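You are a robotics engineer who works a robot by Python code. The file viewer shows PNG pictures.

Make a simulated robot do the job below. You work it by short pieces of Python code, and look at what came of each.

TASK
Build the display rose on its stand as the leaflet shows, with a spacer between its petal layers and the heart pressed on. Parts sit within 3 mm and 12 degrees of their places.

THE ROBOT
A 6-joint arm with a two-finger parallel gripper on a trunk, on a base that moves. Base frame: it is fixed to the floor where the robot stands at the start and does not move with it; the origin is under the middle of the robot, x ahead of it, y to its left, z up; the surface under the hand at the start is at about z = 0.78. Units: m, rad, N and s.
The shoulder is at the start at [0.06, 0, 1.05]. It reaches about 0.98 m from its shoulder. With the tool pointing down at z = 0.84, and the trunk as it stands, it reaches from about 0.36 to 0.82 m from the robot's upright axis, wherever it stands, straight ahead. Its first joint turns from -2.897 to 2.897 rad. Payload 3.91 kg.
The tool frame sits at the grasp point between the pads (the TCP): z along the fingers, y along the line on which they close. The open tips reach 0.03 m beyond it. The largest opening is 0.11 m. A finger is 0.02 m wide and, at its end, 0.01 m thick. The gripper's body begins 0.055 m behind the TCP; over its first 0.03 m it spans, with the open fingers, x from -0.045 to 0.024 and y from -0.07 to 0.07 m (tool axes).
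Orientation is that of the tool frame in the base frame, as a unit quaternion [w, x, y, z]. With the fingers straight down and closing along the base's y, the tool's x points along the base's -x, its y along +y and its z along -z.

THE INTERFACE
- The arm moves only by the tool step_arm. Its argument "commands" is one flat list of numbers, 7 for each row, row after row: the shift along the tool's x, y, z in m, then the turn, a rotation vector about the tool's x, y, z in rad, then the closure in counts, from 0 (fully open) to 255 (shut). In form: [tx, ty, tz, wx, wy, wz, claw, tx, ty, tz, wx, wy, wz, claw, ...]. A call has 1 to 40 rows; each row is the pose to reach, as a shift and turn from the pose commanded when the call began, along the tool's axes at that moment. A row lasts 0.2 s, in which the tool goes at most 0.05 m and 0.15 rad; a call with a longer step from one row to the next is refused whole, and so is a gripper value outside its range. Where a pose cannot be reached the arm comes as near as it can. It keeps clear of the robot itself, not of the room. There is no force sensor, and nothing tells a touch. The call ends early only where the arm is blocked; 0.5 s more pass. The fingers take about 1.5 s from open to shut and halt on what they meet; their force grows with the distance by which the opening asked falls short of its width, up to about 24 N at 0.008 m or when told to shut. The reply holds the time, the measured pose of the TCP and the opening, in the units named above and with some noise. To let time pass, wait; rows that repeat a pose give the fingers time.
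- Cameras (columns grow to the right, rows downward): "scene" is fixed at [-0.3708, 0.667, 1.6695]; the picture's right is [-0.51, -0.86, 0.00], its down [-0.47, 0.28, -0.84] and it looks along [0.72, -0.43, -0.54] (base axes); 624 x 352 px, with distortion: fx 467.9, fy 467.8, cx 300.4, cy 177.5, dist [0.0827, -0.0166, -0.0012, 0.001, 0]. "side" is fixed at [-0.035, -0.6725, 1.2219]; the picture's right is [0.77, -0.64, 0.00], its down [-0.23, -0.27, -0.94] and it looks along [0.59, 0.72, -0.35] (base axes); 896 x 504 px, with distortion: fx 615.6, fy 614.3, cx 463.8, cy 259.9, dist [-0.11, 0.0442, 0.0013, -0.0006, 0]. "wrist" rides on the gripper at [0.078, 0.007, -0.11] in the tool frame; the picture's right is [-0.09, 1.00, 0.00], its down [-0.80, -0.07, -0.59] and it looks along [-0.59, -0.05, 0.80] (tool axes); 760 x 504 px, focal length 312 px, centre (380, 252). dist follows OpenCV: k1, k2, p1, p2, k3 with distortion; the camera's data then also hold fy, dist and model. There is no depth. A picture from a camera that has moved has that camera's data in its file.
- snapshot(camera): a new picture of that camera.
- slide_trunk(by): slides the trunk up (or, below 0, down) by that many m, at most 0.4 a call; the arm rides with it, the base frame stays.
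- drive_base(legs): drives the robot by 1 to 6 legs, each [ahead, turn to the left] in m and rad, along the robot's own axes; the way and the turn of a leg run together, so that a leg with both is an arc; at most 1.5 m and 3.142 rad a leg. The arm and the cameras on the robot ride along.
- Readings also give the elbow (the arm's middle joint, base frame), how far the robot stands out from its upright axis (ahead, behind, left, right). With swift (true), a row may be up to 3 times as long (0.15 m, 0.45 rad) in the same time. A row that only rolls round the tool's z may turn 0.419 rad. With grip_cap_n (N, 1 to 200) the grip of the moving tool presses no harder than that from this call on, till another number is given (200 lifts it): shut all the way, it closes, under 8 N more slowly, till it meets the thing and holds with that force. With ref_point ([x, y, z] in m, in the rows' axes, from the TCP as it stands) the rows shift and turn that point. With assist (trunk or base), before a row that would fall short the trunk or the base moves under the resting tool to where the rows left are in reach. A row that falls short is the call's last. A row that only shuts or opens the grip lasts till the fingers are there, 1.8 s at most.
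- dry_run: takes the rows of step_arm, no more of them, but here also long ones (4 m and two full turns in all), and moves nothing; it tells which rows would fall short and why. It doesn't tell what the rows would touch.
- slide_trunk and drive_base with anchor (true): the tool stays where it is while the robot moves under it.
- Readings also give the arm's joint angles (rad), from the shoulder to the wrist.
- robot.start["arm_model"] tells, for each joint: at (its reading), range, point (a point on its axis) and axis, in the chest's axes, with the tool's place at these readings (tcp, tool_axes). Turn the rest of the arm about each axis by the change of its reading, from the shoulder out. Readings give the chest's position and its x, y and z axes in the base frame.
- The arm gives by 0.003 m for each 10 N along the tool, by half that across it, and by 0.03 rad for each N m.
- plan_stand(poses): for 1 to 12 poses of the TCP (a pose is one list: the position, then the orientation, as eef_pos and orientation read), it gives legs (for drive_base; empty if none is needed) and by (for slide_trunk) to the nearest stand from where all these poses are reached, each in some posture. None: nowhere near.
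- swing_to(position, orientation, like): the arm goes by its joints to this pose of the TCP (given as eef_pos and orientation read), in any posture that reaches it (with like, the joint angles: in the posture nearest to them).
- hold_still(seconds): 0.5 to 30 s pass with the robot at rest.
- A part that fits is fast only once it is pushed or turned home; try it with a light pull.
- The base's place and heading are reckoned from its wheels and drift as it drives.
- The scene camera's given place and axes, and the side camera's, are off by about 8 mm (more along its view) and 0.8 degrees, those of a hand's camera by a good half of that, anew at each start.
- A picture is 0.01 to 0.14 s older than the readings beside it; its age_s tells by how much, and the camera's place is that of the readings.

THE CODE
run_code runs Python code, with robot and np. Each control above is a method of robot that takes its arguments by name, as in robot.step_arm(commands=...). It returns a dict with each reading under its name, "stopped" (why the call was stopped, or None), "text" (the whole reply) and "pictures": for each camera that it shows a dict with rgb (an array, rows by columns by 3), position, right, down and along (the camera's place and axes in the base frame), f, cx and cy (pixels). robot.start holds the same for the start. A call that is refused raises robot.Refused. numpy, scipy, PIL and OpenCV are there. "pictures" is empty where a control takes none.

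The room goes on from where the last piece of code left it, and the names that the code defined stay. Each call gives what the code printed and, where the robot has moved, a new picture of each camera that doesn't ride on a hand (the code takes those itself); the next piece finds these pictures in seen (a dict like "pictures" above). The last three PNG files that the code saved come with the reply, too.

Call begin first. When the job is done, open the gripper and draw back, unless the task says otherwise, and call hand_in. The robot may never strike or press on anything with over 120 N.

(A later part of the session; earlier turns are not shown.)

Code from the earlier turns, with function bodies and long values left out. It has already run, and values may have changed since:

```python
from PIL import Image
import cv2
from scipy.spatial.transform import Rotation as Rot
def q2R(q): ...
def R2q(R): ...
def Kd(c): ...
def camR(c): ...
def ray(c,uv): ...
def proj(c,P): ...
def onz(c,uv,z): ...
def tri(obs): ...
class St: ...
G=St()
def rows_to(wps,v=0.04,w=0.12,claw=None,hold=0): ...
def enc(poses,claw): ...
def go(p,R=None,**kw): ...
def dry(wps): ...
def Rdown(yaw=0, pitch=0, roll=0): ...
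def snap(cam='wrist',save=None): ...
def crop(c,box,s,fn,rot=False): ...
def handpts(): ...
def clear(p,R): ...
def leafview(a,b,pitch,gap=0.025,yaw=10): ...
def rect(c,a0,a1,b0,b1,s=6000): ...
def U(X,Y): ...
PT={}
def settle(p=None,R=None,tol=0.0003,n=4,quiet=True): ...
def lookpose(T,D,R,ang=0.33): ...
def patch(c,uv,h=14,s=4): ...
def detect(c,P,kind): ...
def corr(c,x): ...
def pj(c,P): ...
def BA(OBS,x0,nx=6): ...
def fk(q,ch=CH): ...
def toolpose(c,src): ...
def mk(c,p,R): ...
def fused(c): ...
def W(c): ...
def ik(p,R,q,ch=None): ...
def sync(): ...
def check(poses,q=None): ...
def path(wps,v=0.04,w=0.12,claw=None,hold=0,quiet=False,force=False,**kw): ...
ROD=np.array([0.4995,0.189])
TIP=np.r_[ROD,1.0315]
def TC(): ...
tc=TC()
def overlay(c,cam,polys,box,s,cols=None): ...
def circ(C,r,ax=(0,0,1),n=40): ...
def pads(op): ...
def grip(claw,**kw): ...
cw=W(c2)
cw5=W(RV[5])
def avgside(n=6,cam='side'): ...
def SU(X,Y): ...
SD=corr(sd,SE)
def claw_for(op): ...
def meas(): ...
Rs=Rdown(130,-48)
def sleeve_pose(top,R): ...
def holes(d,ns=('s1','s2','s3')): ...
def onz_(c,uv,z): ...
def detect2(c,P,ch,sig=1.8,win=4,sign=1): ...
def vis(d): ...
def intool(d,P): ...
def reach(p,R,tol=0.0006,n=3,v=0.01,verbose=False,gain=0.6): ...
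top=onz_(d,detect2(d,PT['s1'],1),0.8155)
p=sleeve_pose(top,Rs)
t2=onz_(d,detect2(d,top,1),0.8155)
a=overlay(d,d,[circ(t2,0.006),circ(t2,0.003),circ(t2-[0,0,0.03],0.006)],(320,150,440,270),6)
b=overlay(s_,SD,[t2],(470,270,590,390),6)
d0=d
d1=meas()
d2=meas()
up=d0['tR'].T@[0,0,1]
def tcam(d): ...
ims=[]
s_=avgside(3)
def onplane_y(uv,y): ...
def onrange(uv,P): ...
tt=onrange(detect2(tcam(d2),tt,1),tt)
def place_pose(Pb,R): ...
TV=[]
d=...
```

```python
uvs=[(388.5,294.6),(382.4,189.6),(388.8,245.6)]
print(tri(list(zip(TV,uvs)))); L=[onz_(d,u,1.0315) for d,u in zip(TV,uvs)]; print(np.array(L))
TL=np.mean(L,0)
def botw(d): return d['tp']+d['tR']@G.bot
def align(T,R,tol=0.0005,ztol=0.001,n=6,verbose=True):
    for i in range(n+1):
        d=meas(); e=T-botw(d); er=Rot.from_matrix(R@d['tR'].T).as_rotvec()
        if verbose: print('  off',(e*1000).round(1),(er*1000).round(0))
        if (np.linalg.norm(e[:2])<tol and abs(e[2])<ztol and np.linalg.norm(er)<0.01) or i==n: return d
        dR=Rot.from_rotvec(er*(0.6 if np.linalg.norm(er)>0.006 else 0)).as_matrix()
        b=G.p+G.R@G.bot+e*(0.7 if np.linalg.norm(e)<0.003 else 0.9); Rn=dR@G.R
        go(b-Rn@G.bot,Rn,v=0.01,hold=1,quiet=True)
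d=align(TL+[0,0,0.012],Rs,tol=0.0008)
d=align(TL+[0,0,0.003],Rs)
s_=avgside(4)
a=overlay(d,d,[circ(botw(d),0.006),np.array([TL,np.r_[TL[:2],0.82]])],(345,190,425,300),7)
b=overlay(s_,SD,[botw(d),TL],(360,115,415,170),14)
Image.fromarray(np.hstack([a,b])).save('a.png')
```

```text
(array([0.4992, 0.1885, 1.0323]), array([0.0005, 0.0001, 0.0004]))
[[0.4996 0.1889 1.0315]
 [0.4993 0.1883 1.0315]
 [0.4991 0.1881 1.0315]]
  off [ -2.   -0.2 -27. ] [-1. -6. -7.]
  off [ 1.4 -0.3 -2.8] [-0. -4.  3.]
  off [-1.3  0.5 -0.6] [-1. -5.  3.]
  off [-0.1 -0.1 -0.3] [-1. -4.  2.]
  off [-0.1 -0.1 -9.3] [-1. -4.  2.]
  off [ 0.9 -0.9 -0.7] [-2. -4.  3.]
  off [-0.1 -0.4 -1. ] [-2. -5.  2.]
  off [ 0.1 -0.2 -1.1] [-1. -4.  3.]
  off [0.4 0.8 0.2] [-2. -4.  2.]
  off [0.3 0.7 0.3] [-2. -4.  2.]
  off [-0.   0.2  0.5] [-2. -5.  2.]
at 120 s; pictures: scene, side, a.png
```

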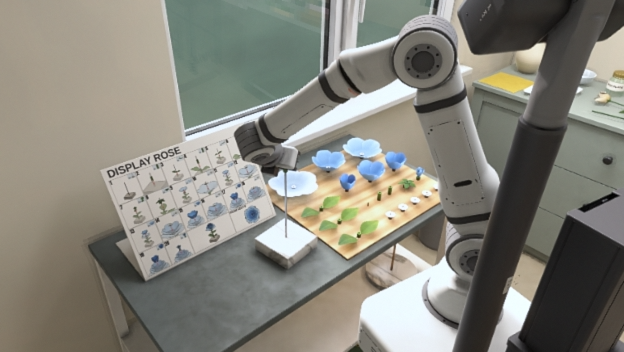

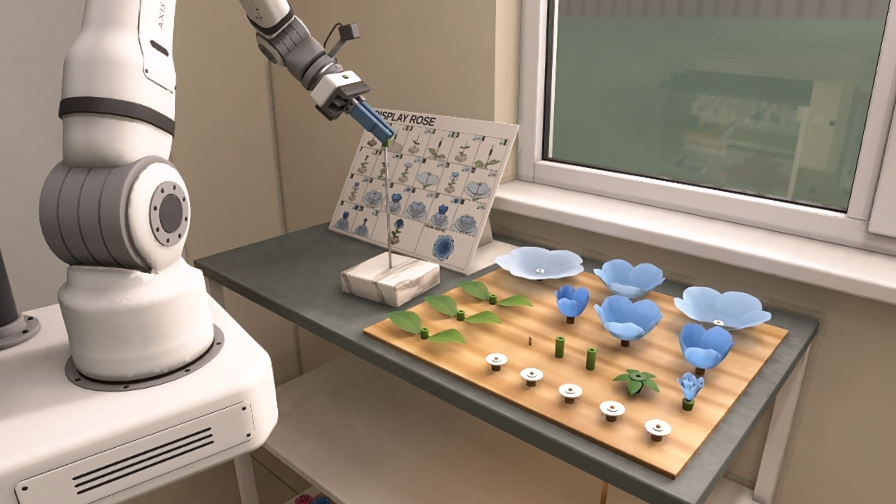

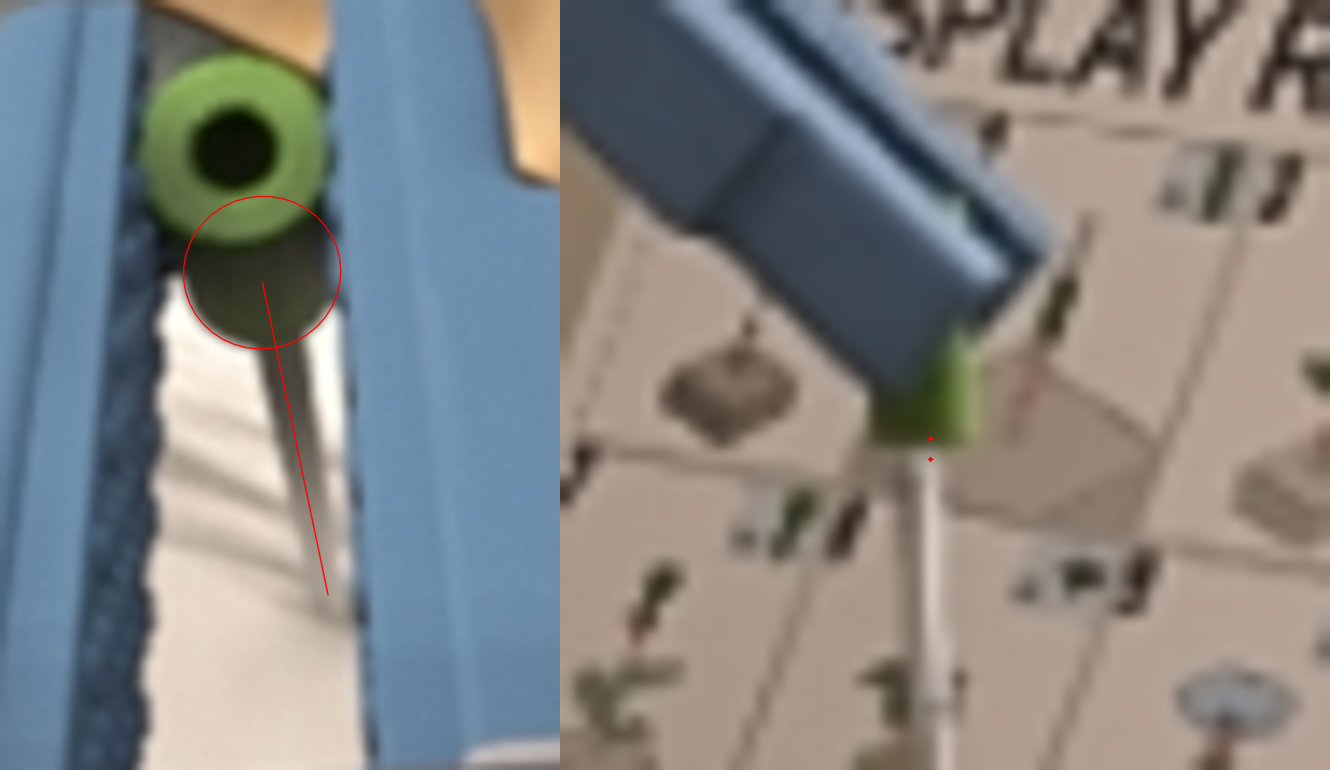

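```python
def hole_px(d,ch=1): 
    try: return detect2(tcam(d),G.top,ch)
    except RuntimeError: return np.array([np.nan,np.nan])
print(hole_px(d)); ims=[]
for dz in(0.004,0.004,0.006):
    go(G.p-[0,0,dz],v=0.002,hold=1,quiet=True); d=meas(); print(((botw(d)-TL)*1000).round(1),hole_px(d),G.last['opening'])
    ims.append(np.vstack([overlay(d,d,[np.array([TL,np.r_[TL[:2],0.82]])],(345,190,425,300),6),overlay(avgside(2),SD,[botw(d),TL],(360,120,408,168),10)]))
Image.fromarray(np.hstack(ims)).save('a.png')
```

```text
[378.6011 210.9468]
[ 0.1 -0.1 -1.5] [378.6424 210.9459] 0.0111
[-0.1  0.5 -4.8] [378.6872 210.9727] 0.0111
[ -0.2  -0.2 -10.9] [378.6937 210.9507] 0.0111
at 122 s; pictures: scene, side, a.png
```

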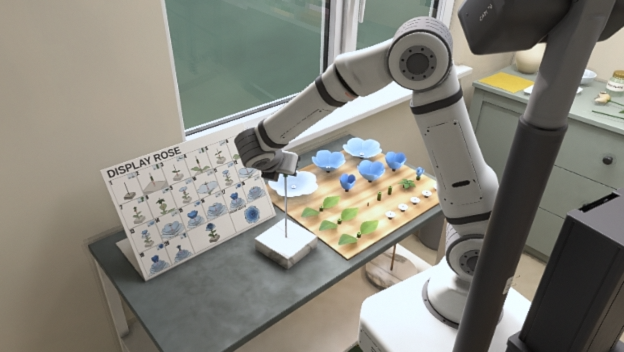

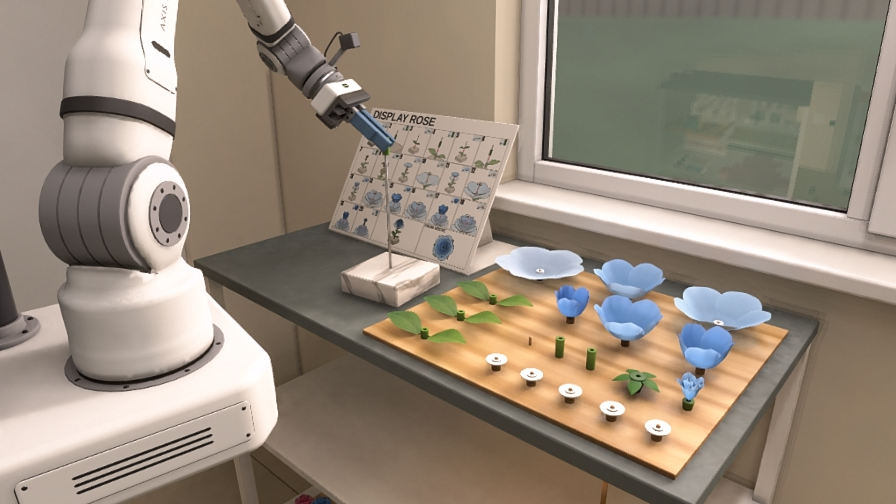

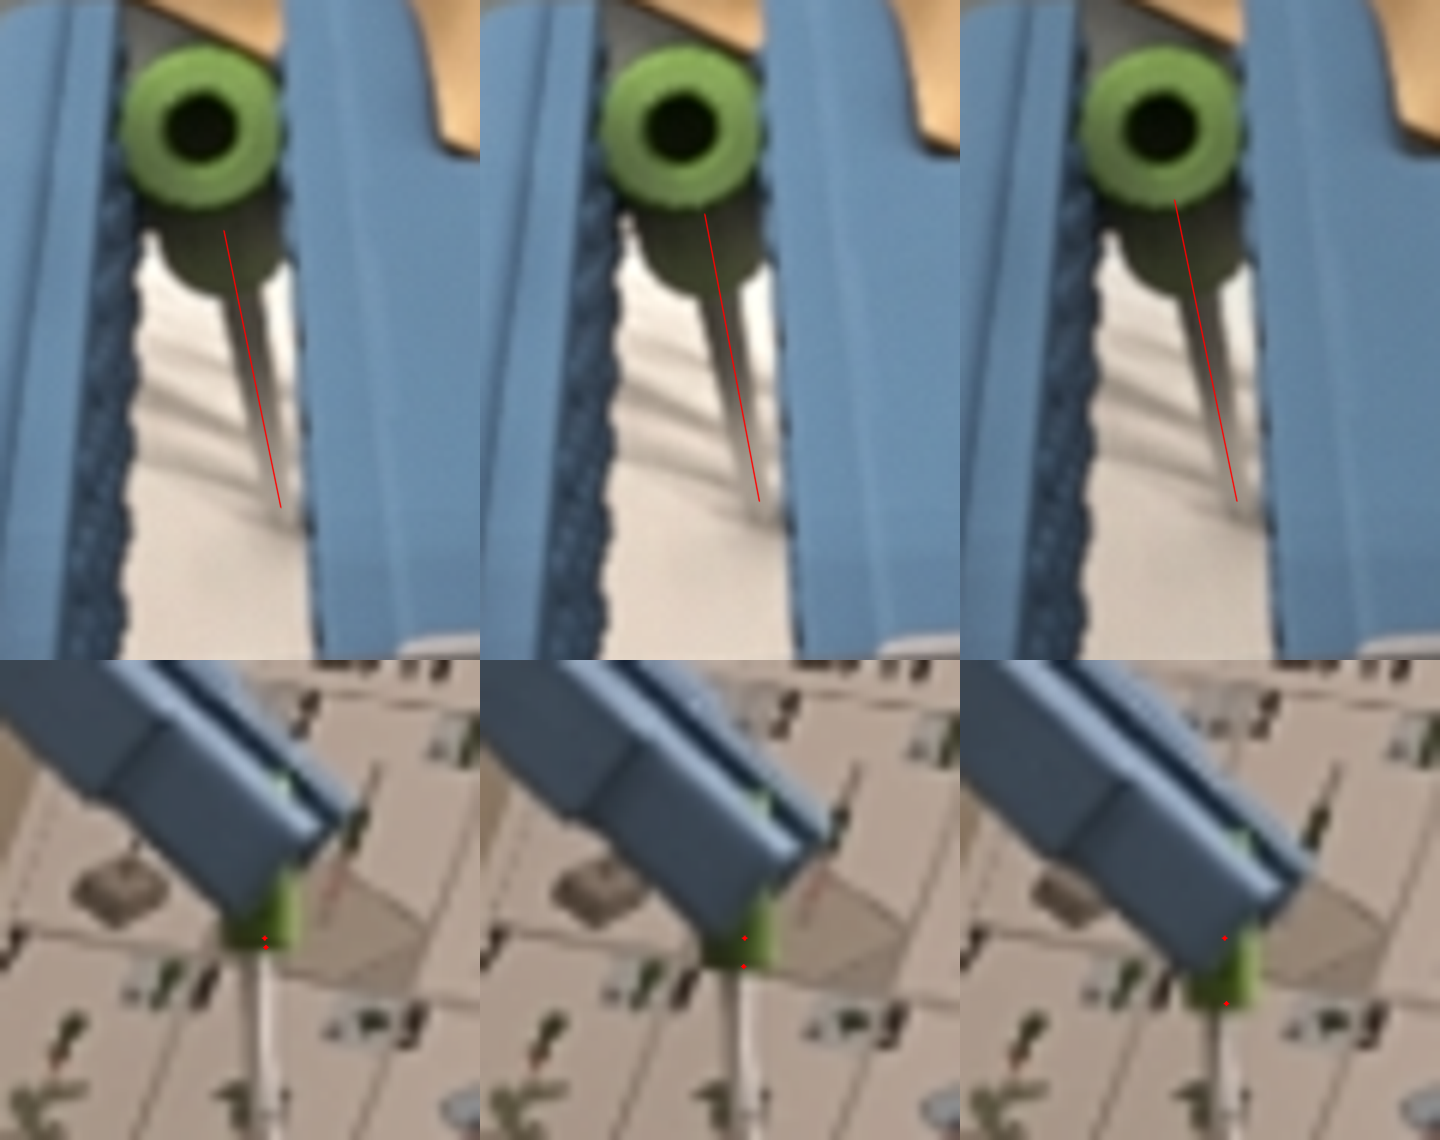

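```python
def slide(zb,step=0.03,v=0.008,watch=None,gain=0.4):
    d=meas()
    while botw(d)[2]-zb>0.0012:
        e=TL[:2]-botw(d)[:2]; dz=min(step,botw(d)[2]-zb)
        go(G.p+np.r_[e*gain,-dz],v=v,hold=1,quiet=True); d=meas()
        print('z',botw(d)[2].round(4),'off',((botw(d)-TL)[:2]*1000).round(1),'cmd',((G.p+G.R@G.bot-TL)[:2]*1000).round(1),G.last['opening'],watch(d) if watch else '')
    return d
d=slide(0.93,watch=hole_px)
Image.fromarray(overlay(d,d,[np.array([TL,np.r_[TL[:2],0.82]])],(280,0,480,300),3)).save('a.png')
```

```text
z 0.989 off [-0.8  0.4] cmd [-0.2  0.5] 0.0111 [378.1249 209.0816]
z 0.9587 off [-0.4  0.4] cmd [0.1 0.4] 0.011 [378.1984 208.5729]
z 0.9305 off [-0.4 -0.3] cmd [0.3 0.2] 0.0108 [nan nan]
at 127 s; pictures: scene, side, a.png
```

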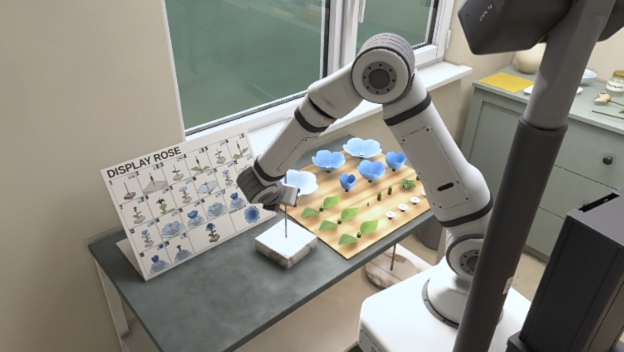

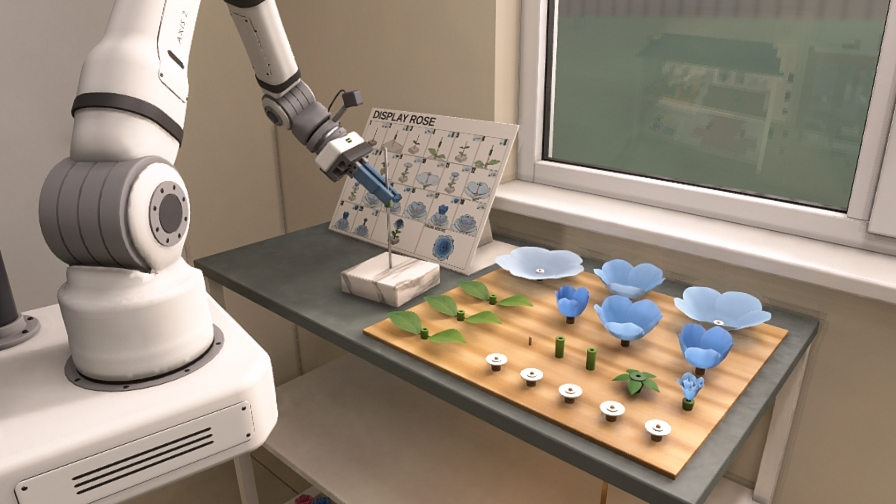

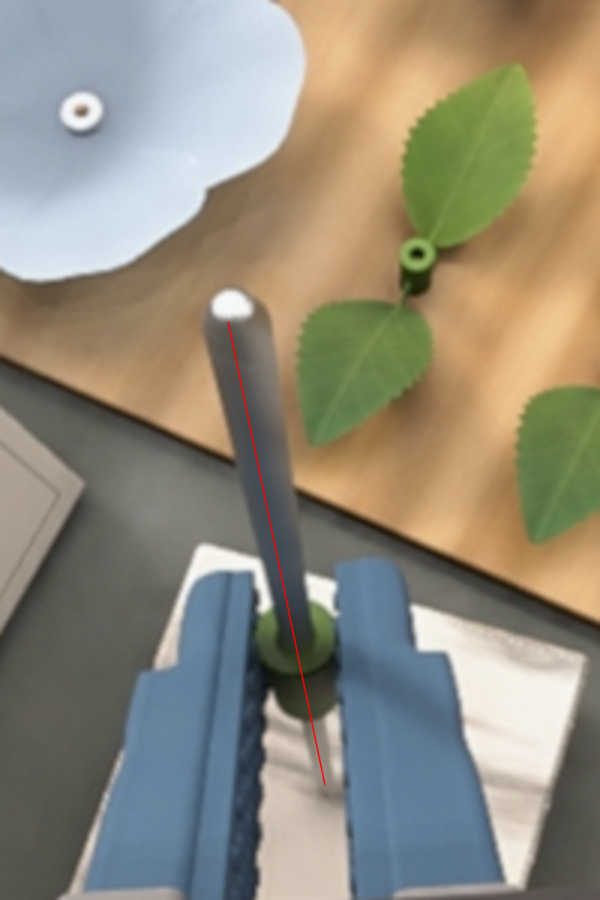

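```python
dA=d
d=slide(0.83); 
s_=avgside(3)
Image.fromarray(np.hstack([overlay(d,d,[np.array([np.r_[TL[:2],0.9],np.r_[TL[:2],0.82]])],(330,160,430,280),6),overlay(s_,SD,[botw(d),np.r_[TL[:2],0.82]],(350,215,430,305),8)])).save('a.png')
```

```text
z 0.9014 off [0.1 0.2] cmd [0.4 0.3] 0.0108 
z 0.871 off [1.1 0.2] cmd [0.4 0.3] 0.0108 
z 0.8398 off [-0.7  0.1] cmd [-0.   0.2] 0.0108 
z 0.8314 off [-0.4 -0.3] cmd [0.2 0.1] 0.0108 
z 0.8307 off [-0.1 -0.2] cmd [0.4 0.3] 0.0108
at 131 s; pictures: scene, side, a.png
```

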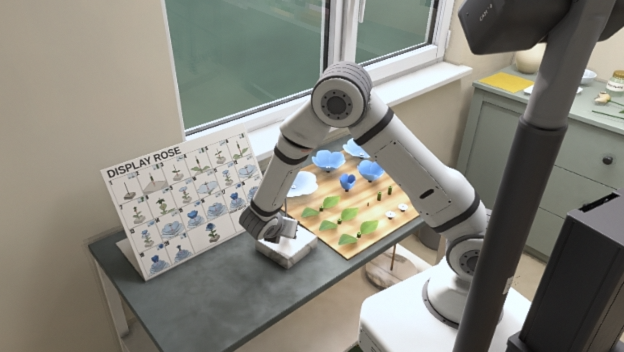

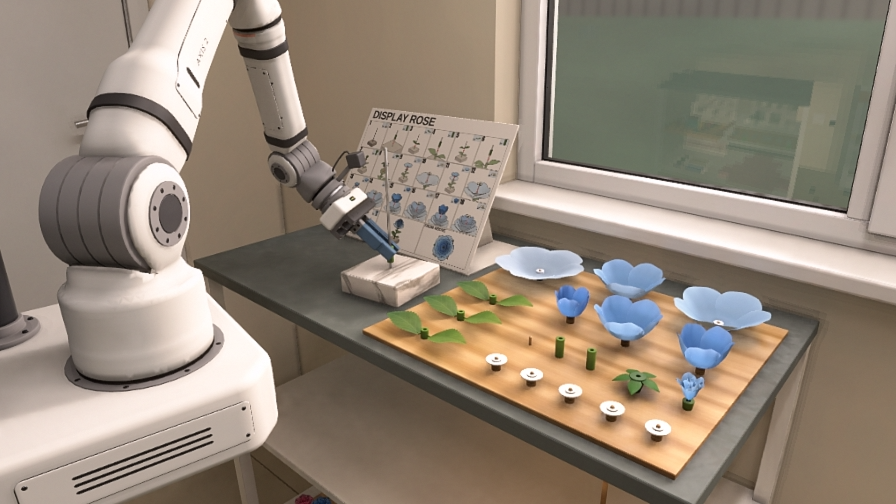

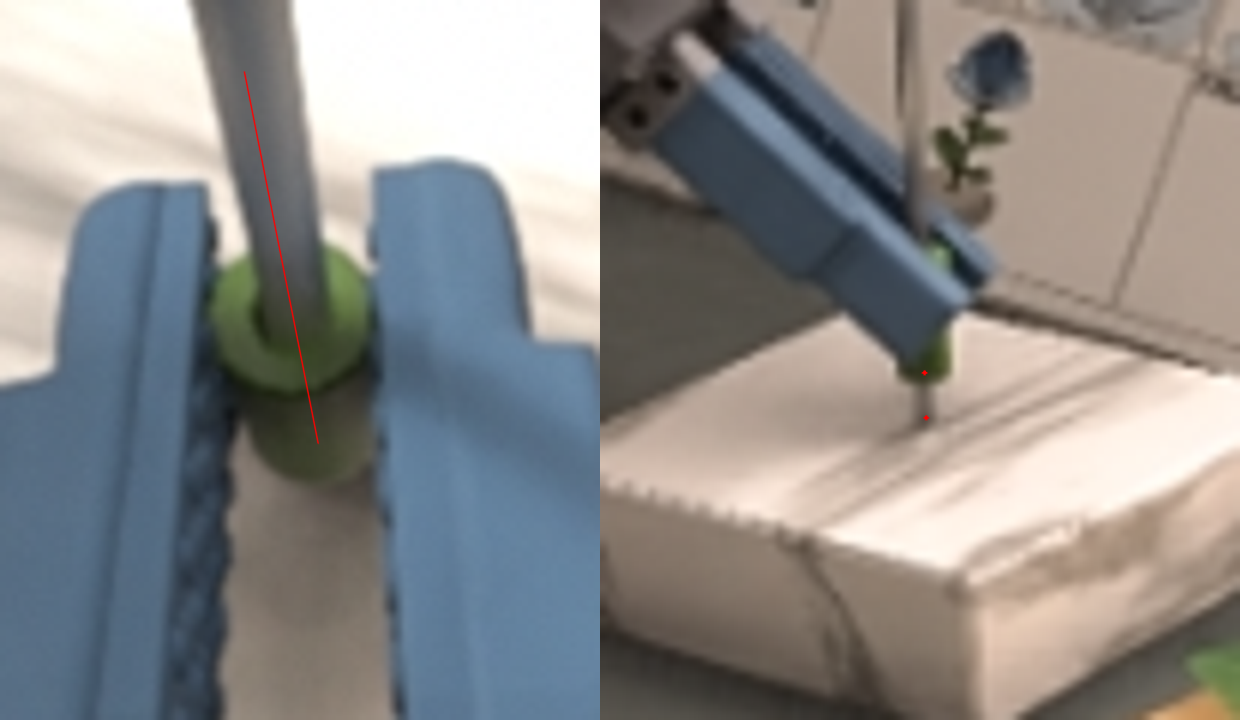

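```python
d=slide(0.8208,v=0.004)
print(grip(200)); dB=meas()
def head(yaw): return np.array([np.cos(np.radians(yaw)),np.sin(np.radians(yaw)),0])
path([(G.p+head(130)*0.035+[0,0,0.03],None,0.015)],hold=1)
d=meas(); s_=avgside(3)
Image.fromarray(np.hstack([overlay(dB,dB,[circ(np.r_[TL[:2],0.85],0.006)],(330,160,430,280),5),overlay(d,d,[circ(np.r_[TL[:2],0.85],0.006),circ(np.r_[TL[:2],0.82],0.006)],(330,100,430,220),5),overlay(s_,SD,[np.r_[TL[:2],0.85],np.r_[TL[:2],0.82]],(365,225,415,285),10)])).save('a.png')
```

```text
z 0.8201 off [ 0.2 -0.4] cmd [0.4 0.3] 0.0108 
0.0241
at [0.4678 0.2276 0.8857] err mm [1.2 0.5 1.8] rot [0.003 0.008 0.002] open 0.0241 t 134.2
at 134 s; pictures: scene, side, a.png
```

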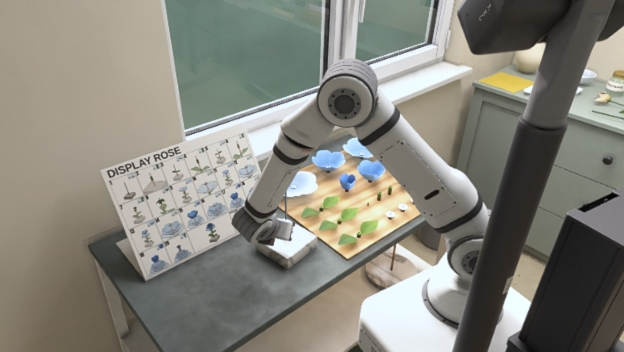

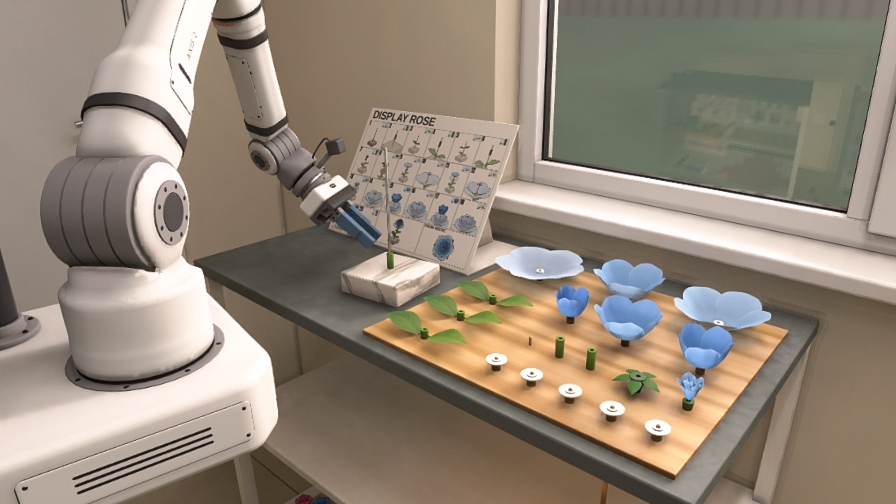

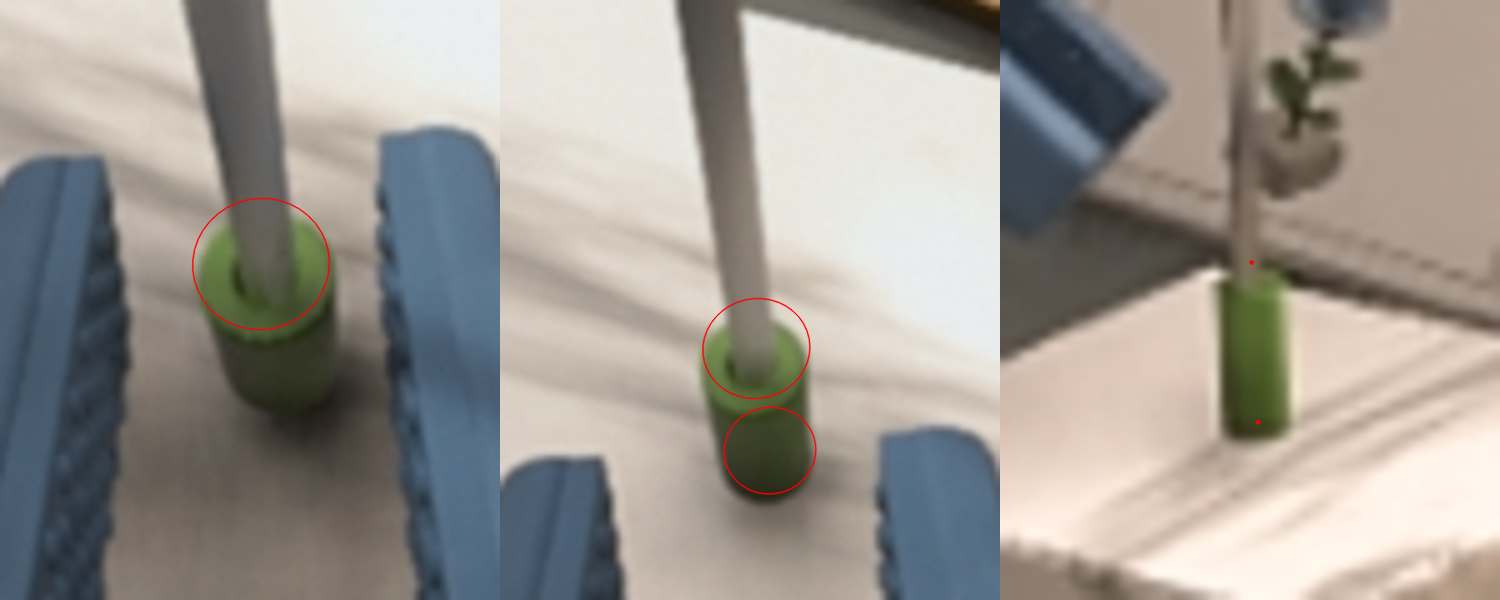

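```python
path([(G.p+[0,0,0.24],None),([0.5,0.08,1.13],Rdown(60,0))])
LVW=[]
for T,D,yaw,pit in[((0.508,0.004,0.8),0.27,9.6,-18),((0.47,-0.003,0.8),0.2,9.6,-15),((0.55,0.01,0.8),0.2,9.6,-15),((0.508,0.004,0.8),0.2,9.6,-50)]:
    R=Rdown(yaw,pit); p=lookpose(T,D,R,0.3); print(p,clear(p,R)); 
    if not LVW: go([0.5,-0.0,1.1],R,quiet=True)
    assert clear(p,R)[0]>0.05 and clear(p,R)[2]>0.83
    if pit<-40: break
    go(p,R,hold=1,quiet=True); LVW.append(meas())
def ortho(d,C,z,hx,hy,s=4000,yaw=0):
    a=head(yaw-90);b=head(yaw)
    uu,vv=np.meshgrid((np.arange(int(2*hx*s))+0.5)/s-hx,hy-(np.arange(int(2*hy*s))+0.5)/s)
    P=np.r_[C[:2],z]+uu[...,None]*a+vv[...,None]*b
    uv=pj(d,P).astype('f4')-0.5
    return cv2.remap(d['rgb'],uv[...,0],uv[...,1],cv2.INTER_CUBIC)
ims=[ortho(LVW[1],PT['l1'],0.803,0.1,0.03,7000,9.6),ortho(LVW[0],PT['l2'],0.803,0.1,0.03,7000,9.6),ortho(LVW[2],PT['l3'],0.803,0.1,0.03,7000,9.6)]
for im in ims: cv2.line(im,(0,210),(1400,210),(255,0,0),1); [cv2.line(im,(x,190),(x,230),(255,0,0),1) for x in(140,700,1260)]
Image.fromarray(np.vstack(ims)).save('a.png')
```

```text
at [0.5  0.08 1.13] err mm [2.5 0.3 0.1] rot [-0.003  0.005  0.   ] open 0.0241 t 138.5
[0.5526 0.0044 0.9413] (np.float64(0.121), np.float64(0.145), np.float64(0.91))
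[ 0.5099 -0.0034  0.8734] (np.float64(0.121), np.float64(0.155), np.float64(0.842))
[0.5899 0.0096 0.8734] (np.float64(0.13), np.float64(0.083), np.float64(0.842))
at [0.5899 0.0096 0.8734] err mm [ 2.9  1.5 -4.7] rot [-0.002  0.008  0.006] open 0.0241 t 144.3
[0.5824 0.0095 0.8376] (np.float64(0.128), np.float64(-0.065), np.float64(0.811))
Traceback (most recent call last):
  File "code32", line 7, in <module>
    assert clear(p,R)[0]>0.05 and clear(p,R)[2]>0.83
           ^^^^^^^^^^^^^^^^^^^^^^^^^^^^^^^^^^^^^^^^^
AssertionError
at 144 s; pictures: scene, side
```

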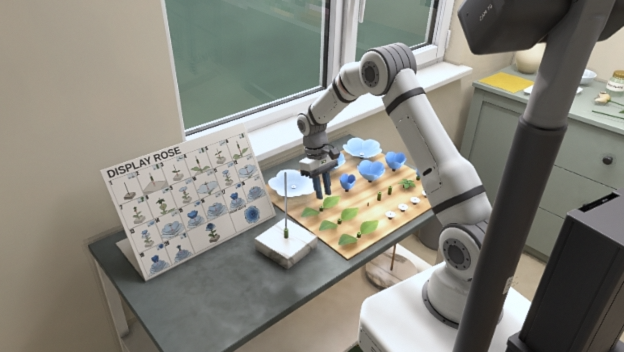

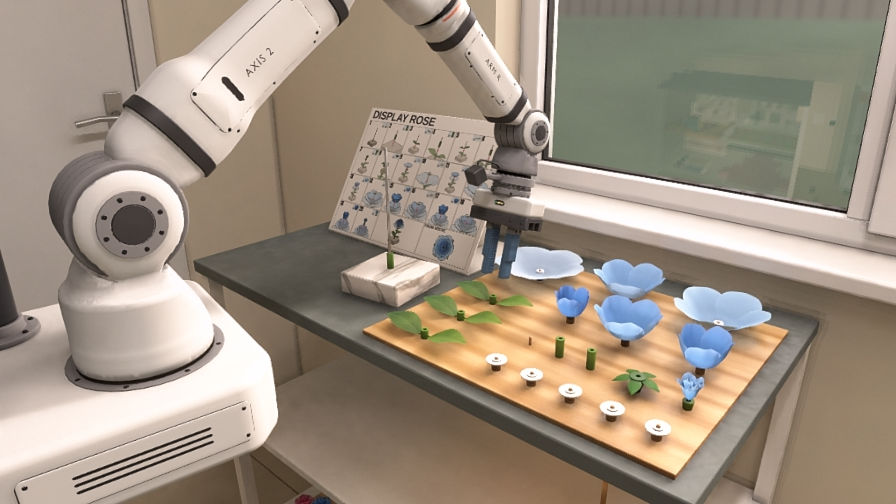

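```python
def ortho(d,C,z,hx,hy,s=4000,yaw=0):
    a=head(yaw-90);b=head(yaw)
    uu,vv=np.meshgrid((np.arange(int(round(2*hx*s)))+0.5)/s-hx,hy-(np.arange(int(round(2*hy*s)))+0.5)/s)
    P=np.r_[C[:2],z]+uu[...,None]*a+vv[...,None]*b
    uv=pj(d,P).astype('f4')-0.5
    return cv2.remap(d['rgb'],uv[...,0],uv[...,1],cv2.INTER_CUBIC)
ims=[ortho(LVW[1],PT['l1'],0.803,0.1,0.03,7000,9.6),ortho(LVW[0],PT['l2'],0.803,0.1,0.03,7000,9.6),ortho(LVW[2],PT['l3'],0.803,0.1,0.03,7000,9.6)]
for im in ims: cv2.line(im,(0,210),(1400,210),(255,0,0),1); [cv2.line(im,(x,190),(x,230),(255,0,0),1) for x in(140,700,1260)]
Image.fromarray(np.vstack(ims)).save('a.png')
```

```text
at 144 s; pictures: a.png
```

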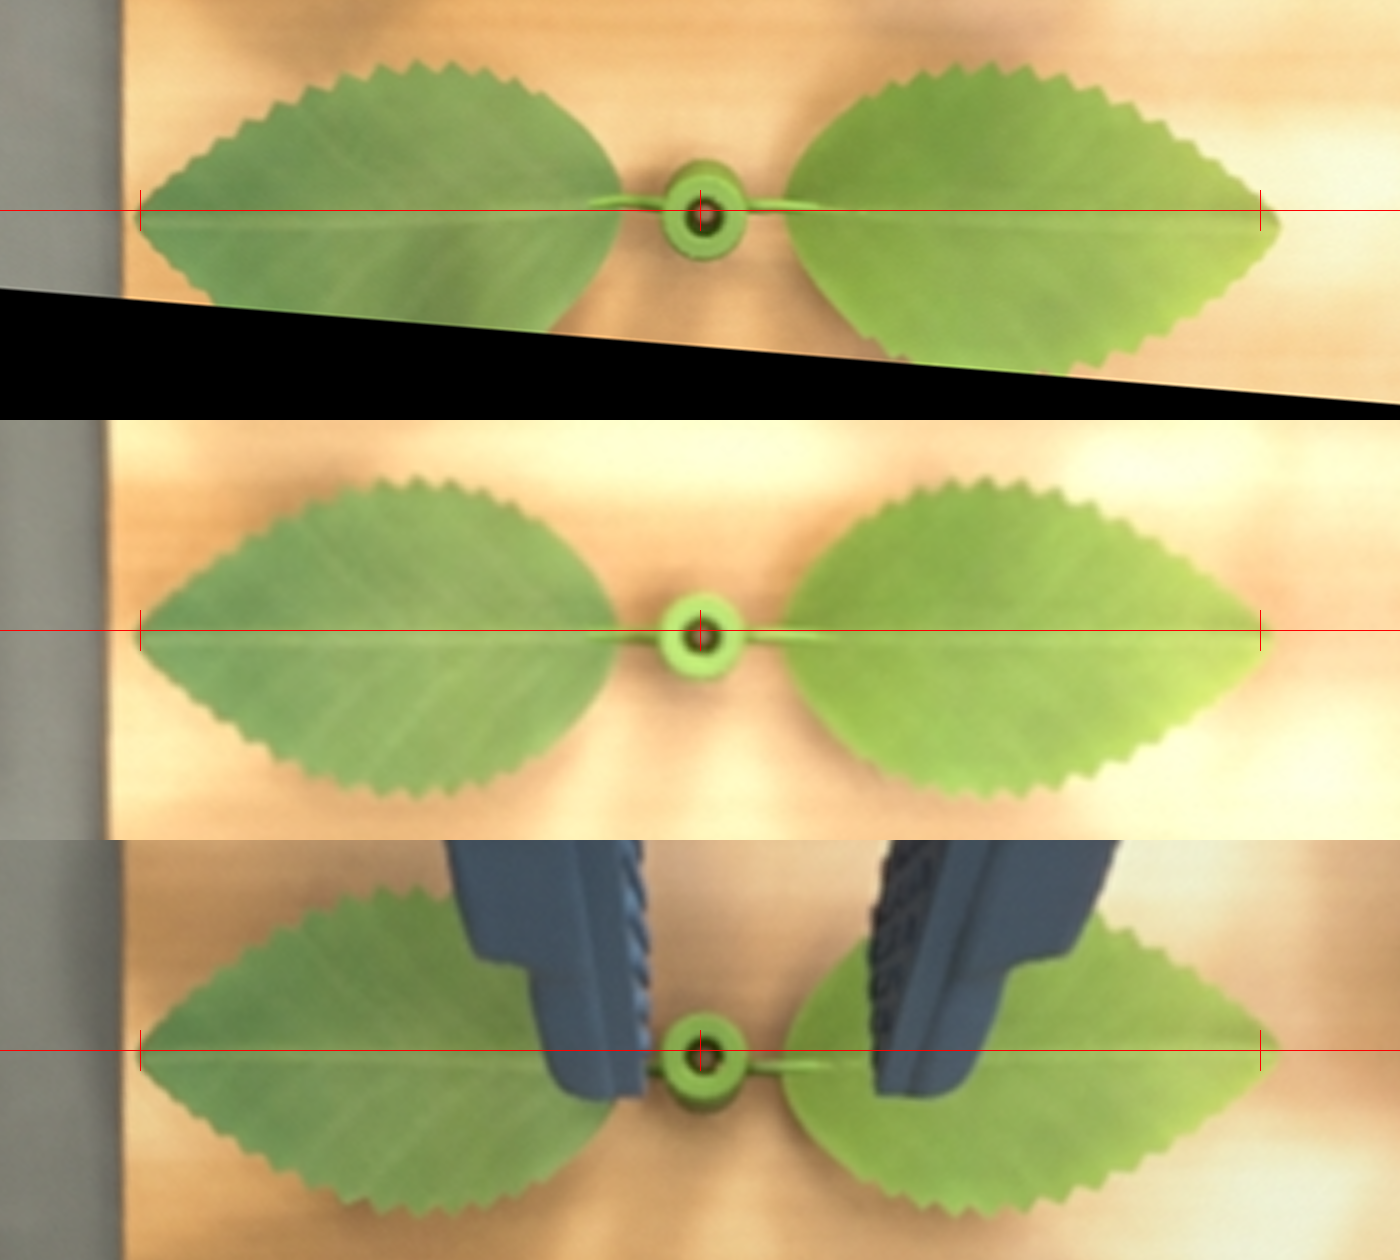

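```python
im=ortho(cw,ROD,0.818,0.08,0.08,5000,18.2)
cv2.rectangle(im,(100,100),(700,700),(255,0,0),1)
im2=ortho(cw5,ROD,0.818,0.08,0.08,5000,18.2)
cv2.rectangle(im2,(100,100),(700,700),(255,0,0),1)
Image.fromarray(np.hstack([im,im2])).save('b.png')
def leaf_g(th,s=-0.0015,h=0.0115):
    t=np.radians(th); f=-s
    return np.array([-0.01+h*np.sin(t)+f*np.cos(t),0.00055,0.03-h*np.cos(t)+f*np.sin(t)])
Rl=Rdown(-80.4,-46); gl=leaf_g(46); print(gl)
top=PT['l1'].copy(); top[2]=0.8005
p=top-Rl@gl
G.bot=gl-Rl.T@[0,0,0.0145]
Rp=Rdown(-71.8,-46)
bad,Q=check(rows_to([(G.p+[0,0,0.08],None),([0.47,-0.05,0.96],Rdown(-40,-20)),(p+[0,0,0.06],Rl),(p,Rl),(p+[0,0,0.3],Rl),(place_pose(TIP+[0,0,0.06],Rp),Rp),(place_pose(np.r_[ROD,0.847],Rp),Rp)])[0]); print(bad,Q.min(0),Q.max(0))
path([(G.p+[0,0,0.08],None),([0.47,-0.05,0.96],Rdown(-40,-20)),(p+[0,0,0.06],Rl),(p+[0,0,0.03],Rl,0.015)],hold=1)
d=reach(p+[0,0,0.03],Rl,n=1)
Image.fromarray(overlay(d,d,[circ(top,0.006),circ(top-[0,0,0.0145],0.006)],(280,70,480,310),4)).save('a.png')
```

```text
[-0.0007  0.0006  0.0231]
None [-0.0692  0.168   0.      1.6024 -0.044   0.9488 -0.1155] [0.4059 0.7723 0.     2.1592 0.9708 1.4987 1.018 ]
at [ 0.4316 -0.0251  0.847 ] err mm [-0.   2.1 -1.5] rot [-0.001  0.005  0.002] open 0.0241 t 148.7
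at 149 s; pictures: scene, side, b.png, a.png
```

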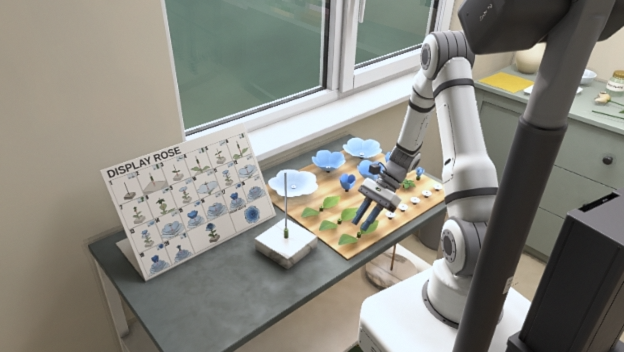

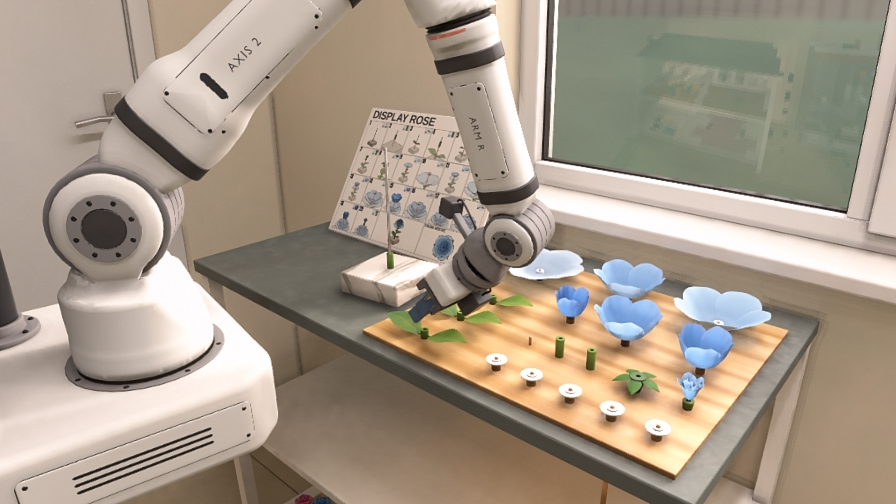

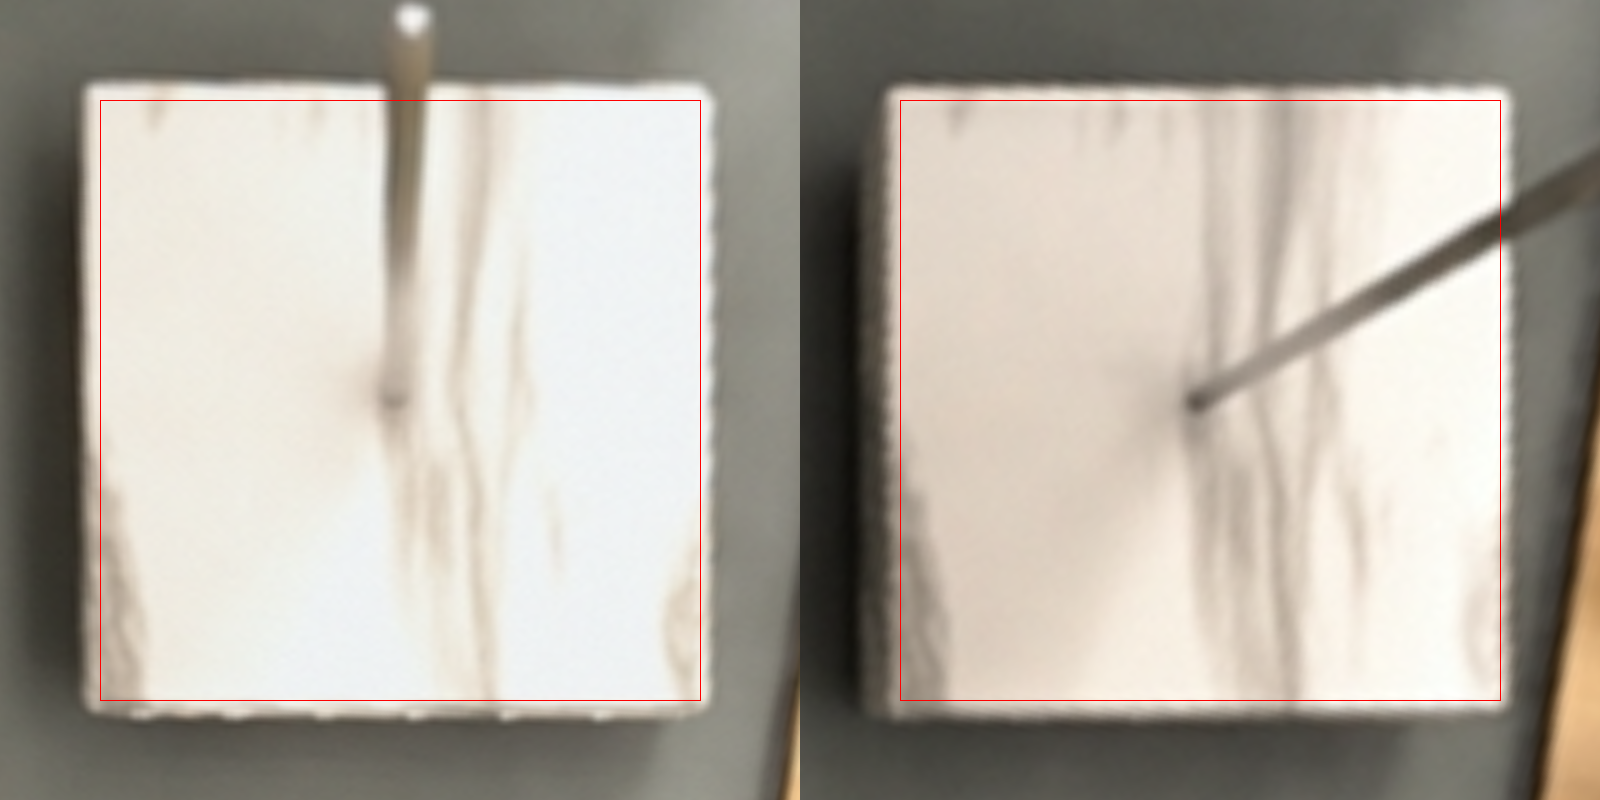

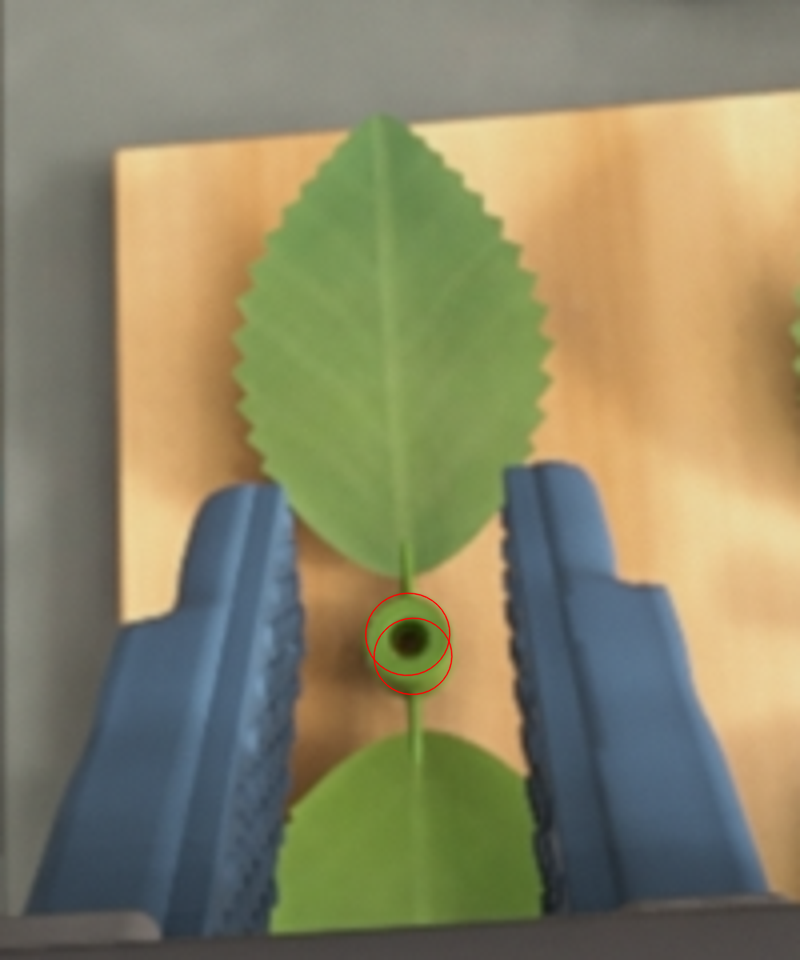

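```python
def pick(top,R,g,hgt,force=12,lift=0.03,ch=1,rad=0.006,pre=0.008):
    d=meas(); top=onz_(d,detect2(d,top,ch),top[2]); p=top-R@g
    go(G.p+(p+[0,0,pre]-d['tp']),v=0.008,hold=1,quiet=True)
    d=reach(p+[0,0,pre],R,n=2,tol=0.0008); top=onz_(d,detect2(d,top,ch),top[2]); p=top-R@g
    go(G.p+(p+[0,0,0.0005]-d['tp']),v=0.004,hold=1,quiet=True)
    for i in range(5):
        d=meas(); t2=onz_(d,detect2(d,top,ch),top[2]); e=intool(d,t2)-g; ew=d['tR']@e; print('  grasp err tool',(e*1000).round(1),'world',(ew*1000).round(1))
        if abs(e[1])<0.0006 and np.linalg.norm(e)<0.0014: break
        go(G.p+ew*0.7,v=0.004,hold=1,quiet=True)
    d0=d; print('closed to',grip(255,grip_cap_n=force)); d1=meas()
    tt=intool(d0,t2); up=d0['tR'].T@[0,0,1]
    go(G.p+[0,0,lift],v=0.006,hold=1,quiet=True); d2=meas(); print('opening',G.last['opening'])
    G.top=tt; print([hole_px(x,ch) for x in(d0,d1,d2)])
    G.up=up; G.bot=tt-up*hgt
    u=pj(tc,tt).astype(int)
    return [overlay(dd,tc,[circ(tt,rad,up),circ(G.bot,rad,up)],(u[0]-40,u[1]-40,u[0]+40,u[1]+40),6) for dd in(d0,d1,d2)],(d0,d1,d2)
ims,DD=pick(top,Rl,gl,0.0145)
Image.fromarray(np.hstack(ims)).save('a.png')
Image.fromarray(np.hstack([x['rgb'][:300,290:470] for x in DD])).resize((1620,900)).save('b.png')
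```

```text
grasp err tool [-0.2  0.5  0.1] world [ 0.5  0.1 -0.2]
closed to 0.0119
opening 0.0119
[array([381.0728, 215.2677]), array([380.0535, 215.6151]), array([385.4599, 212.3503])]
at 155 s; pictures: scene, side, a.png, b.png
```

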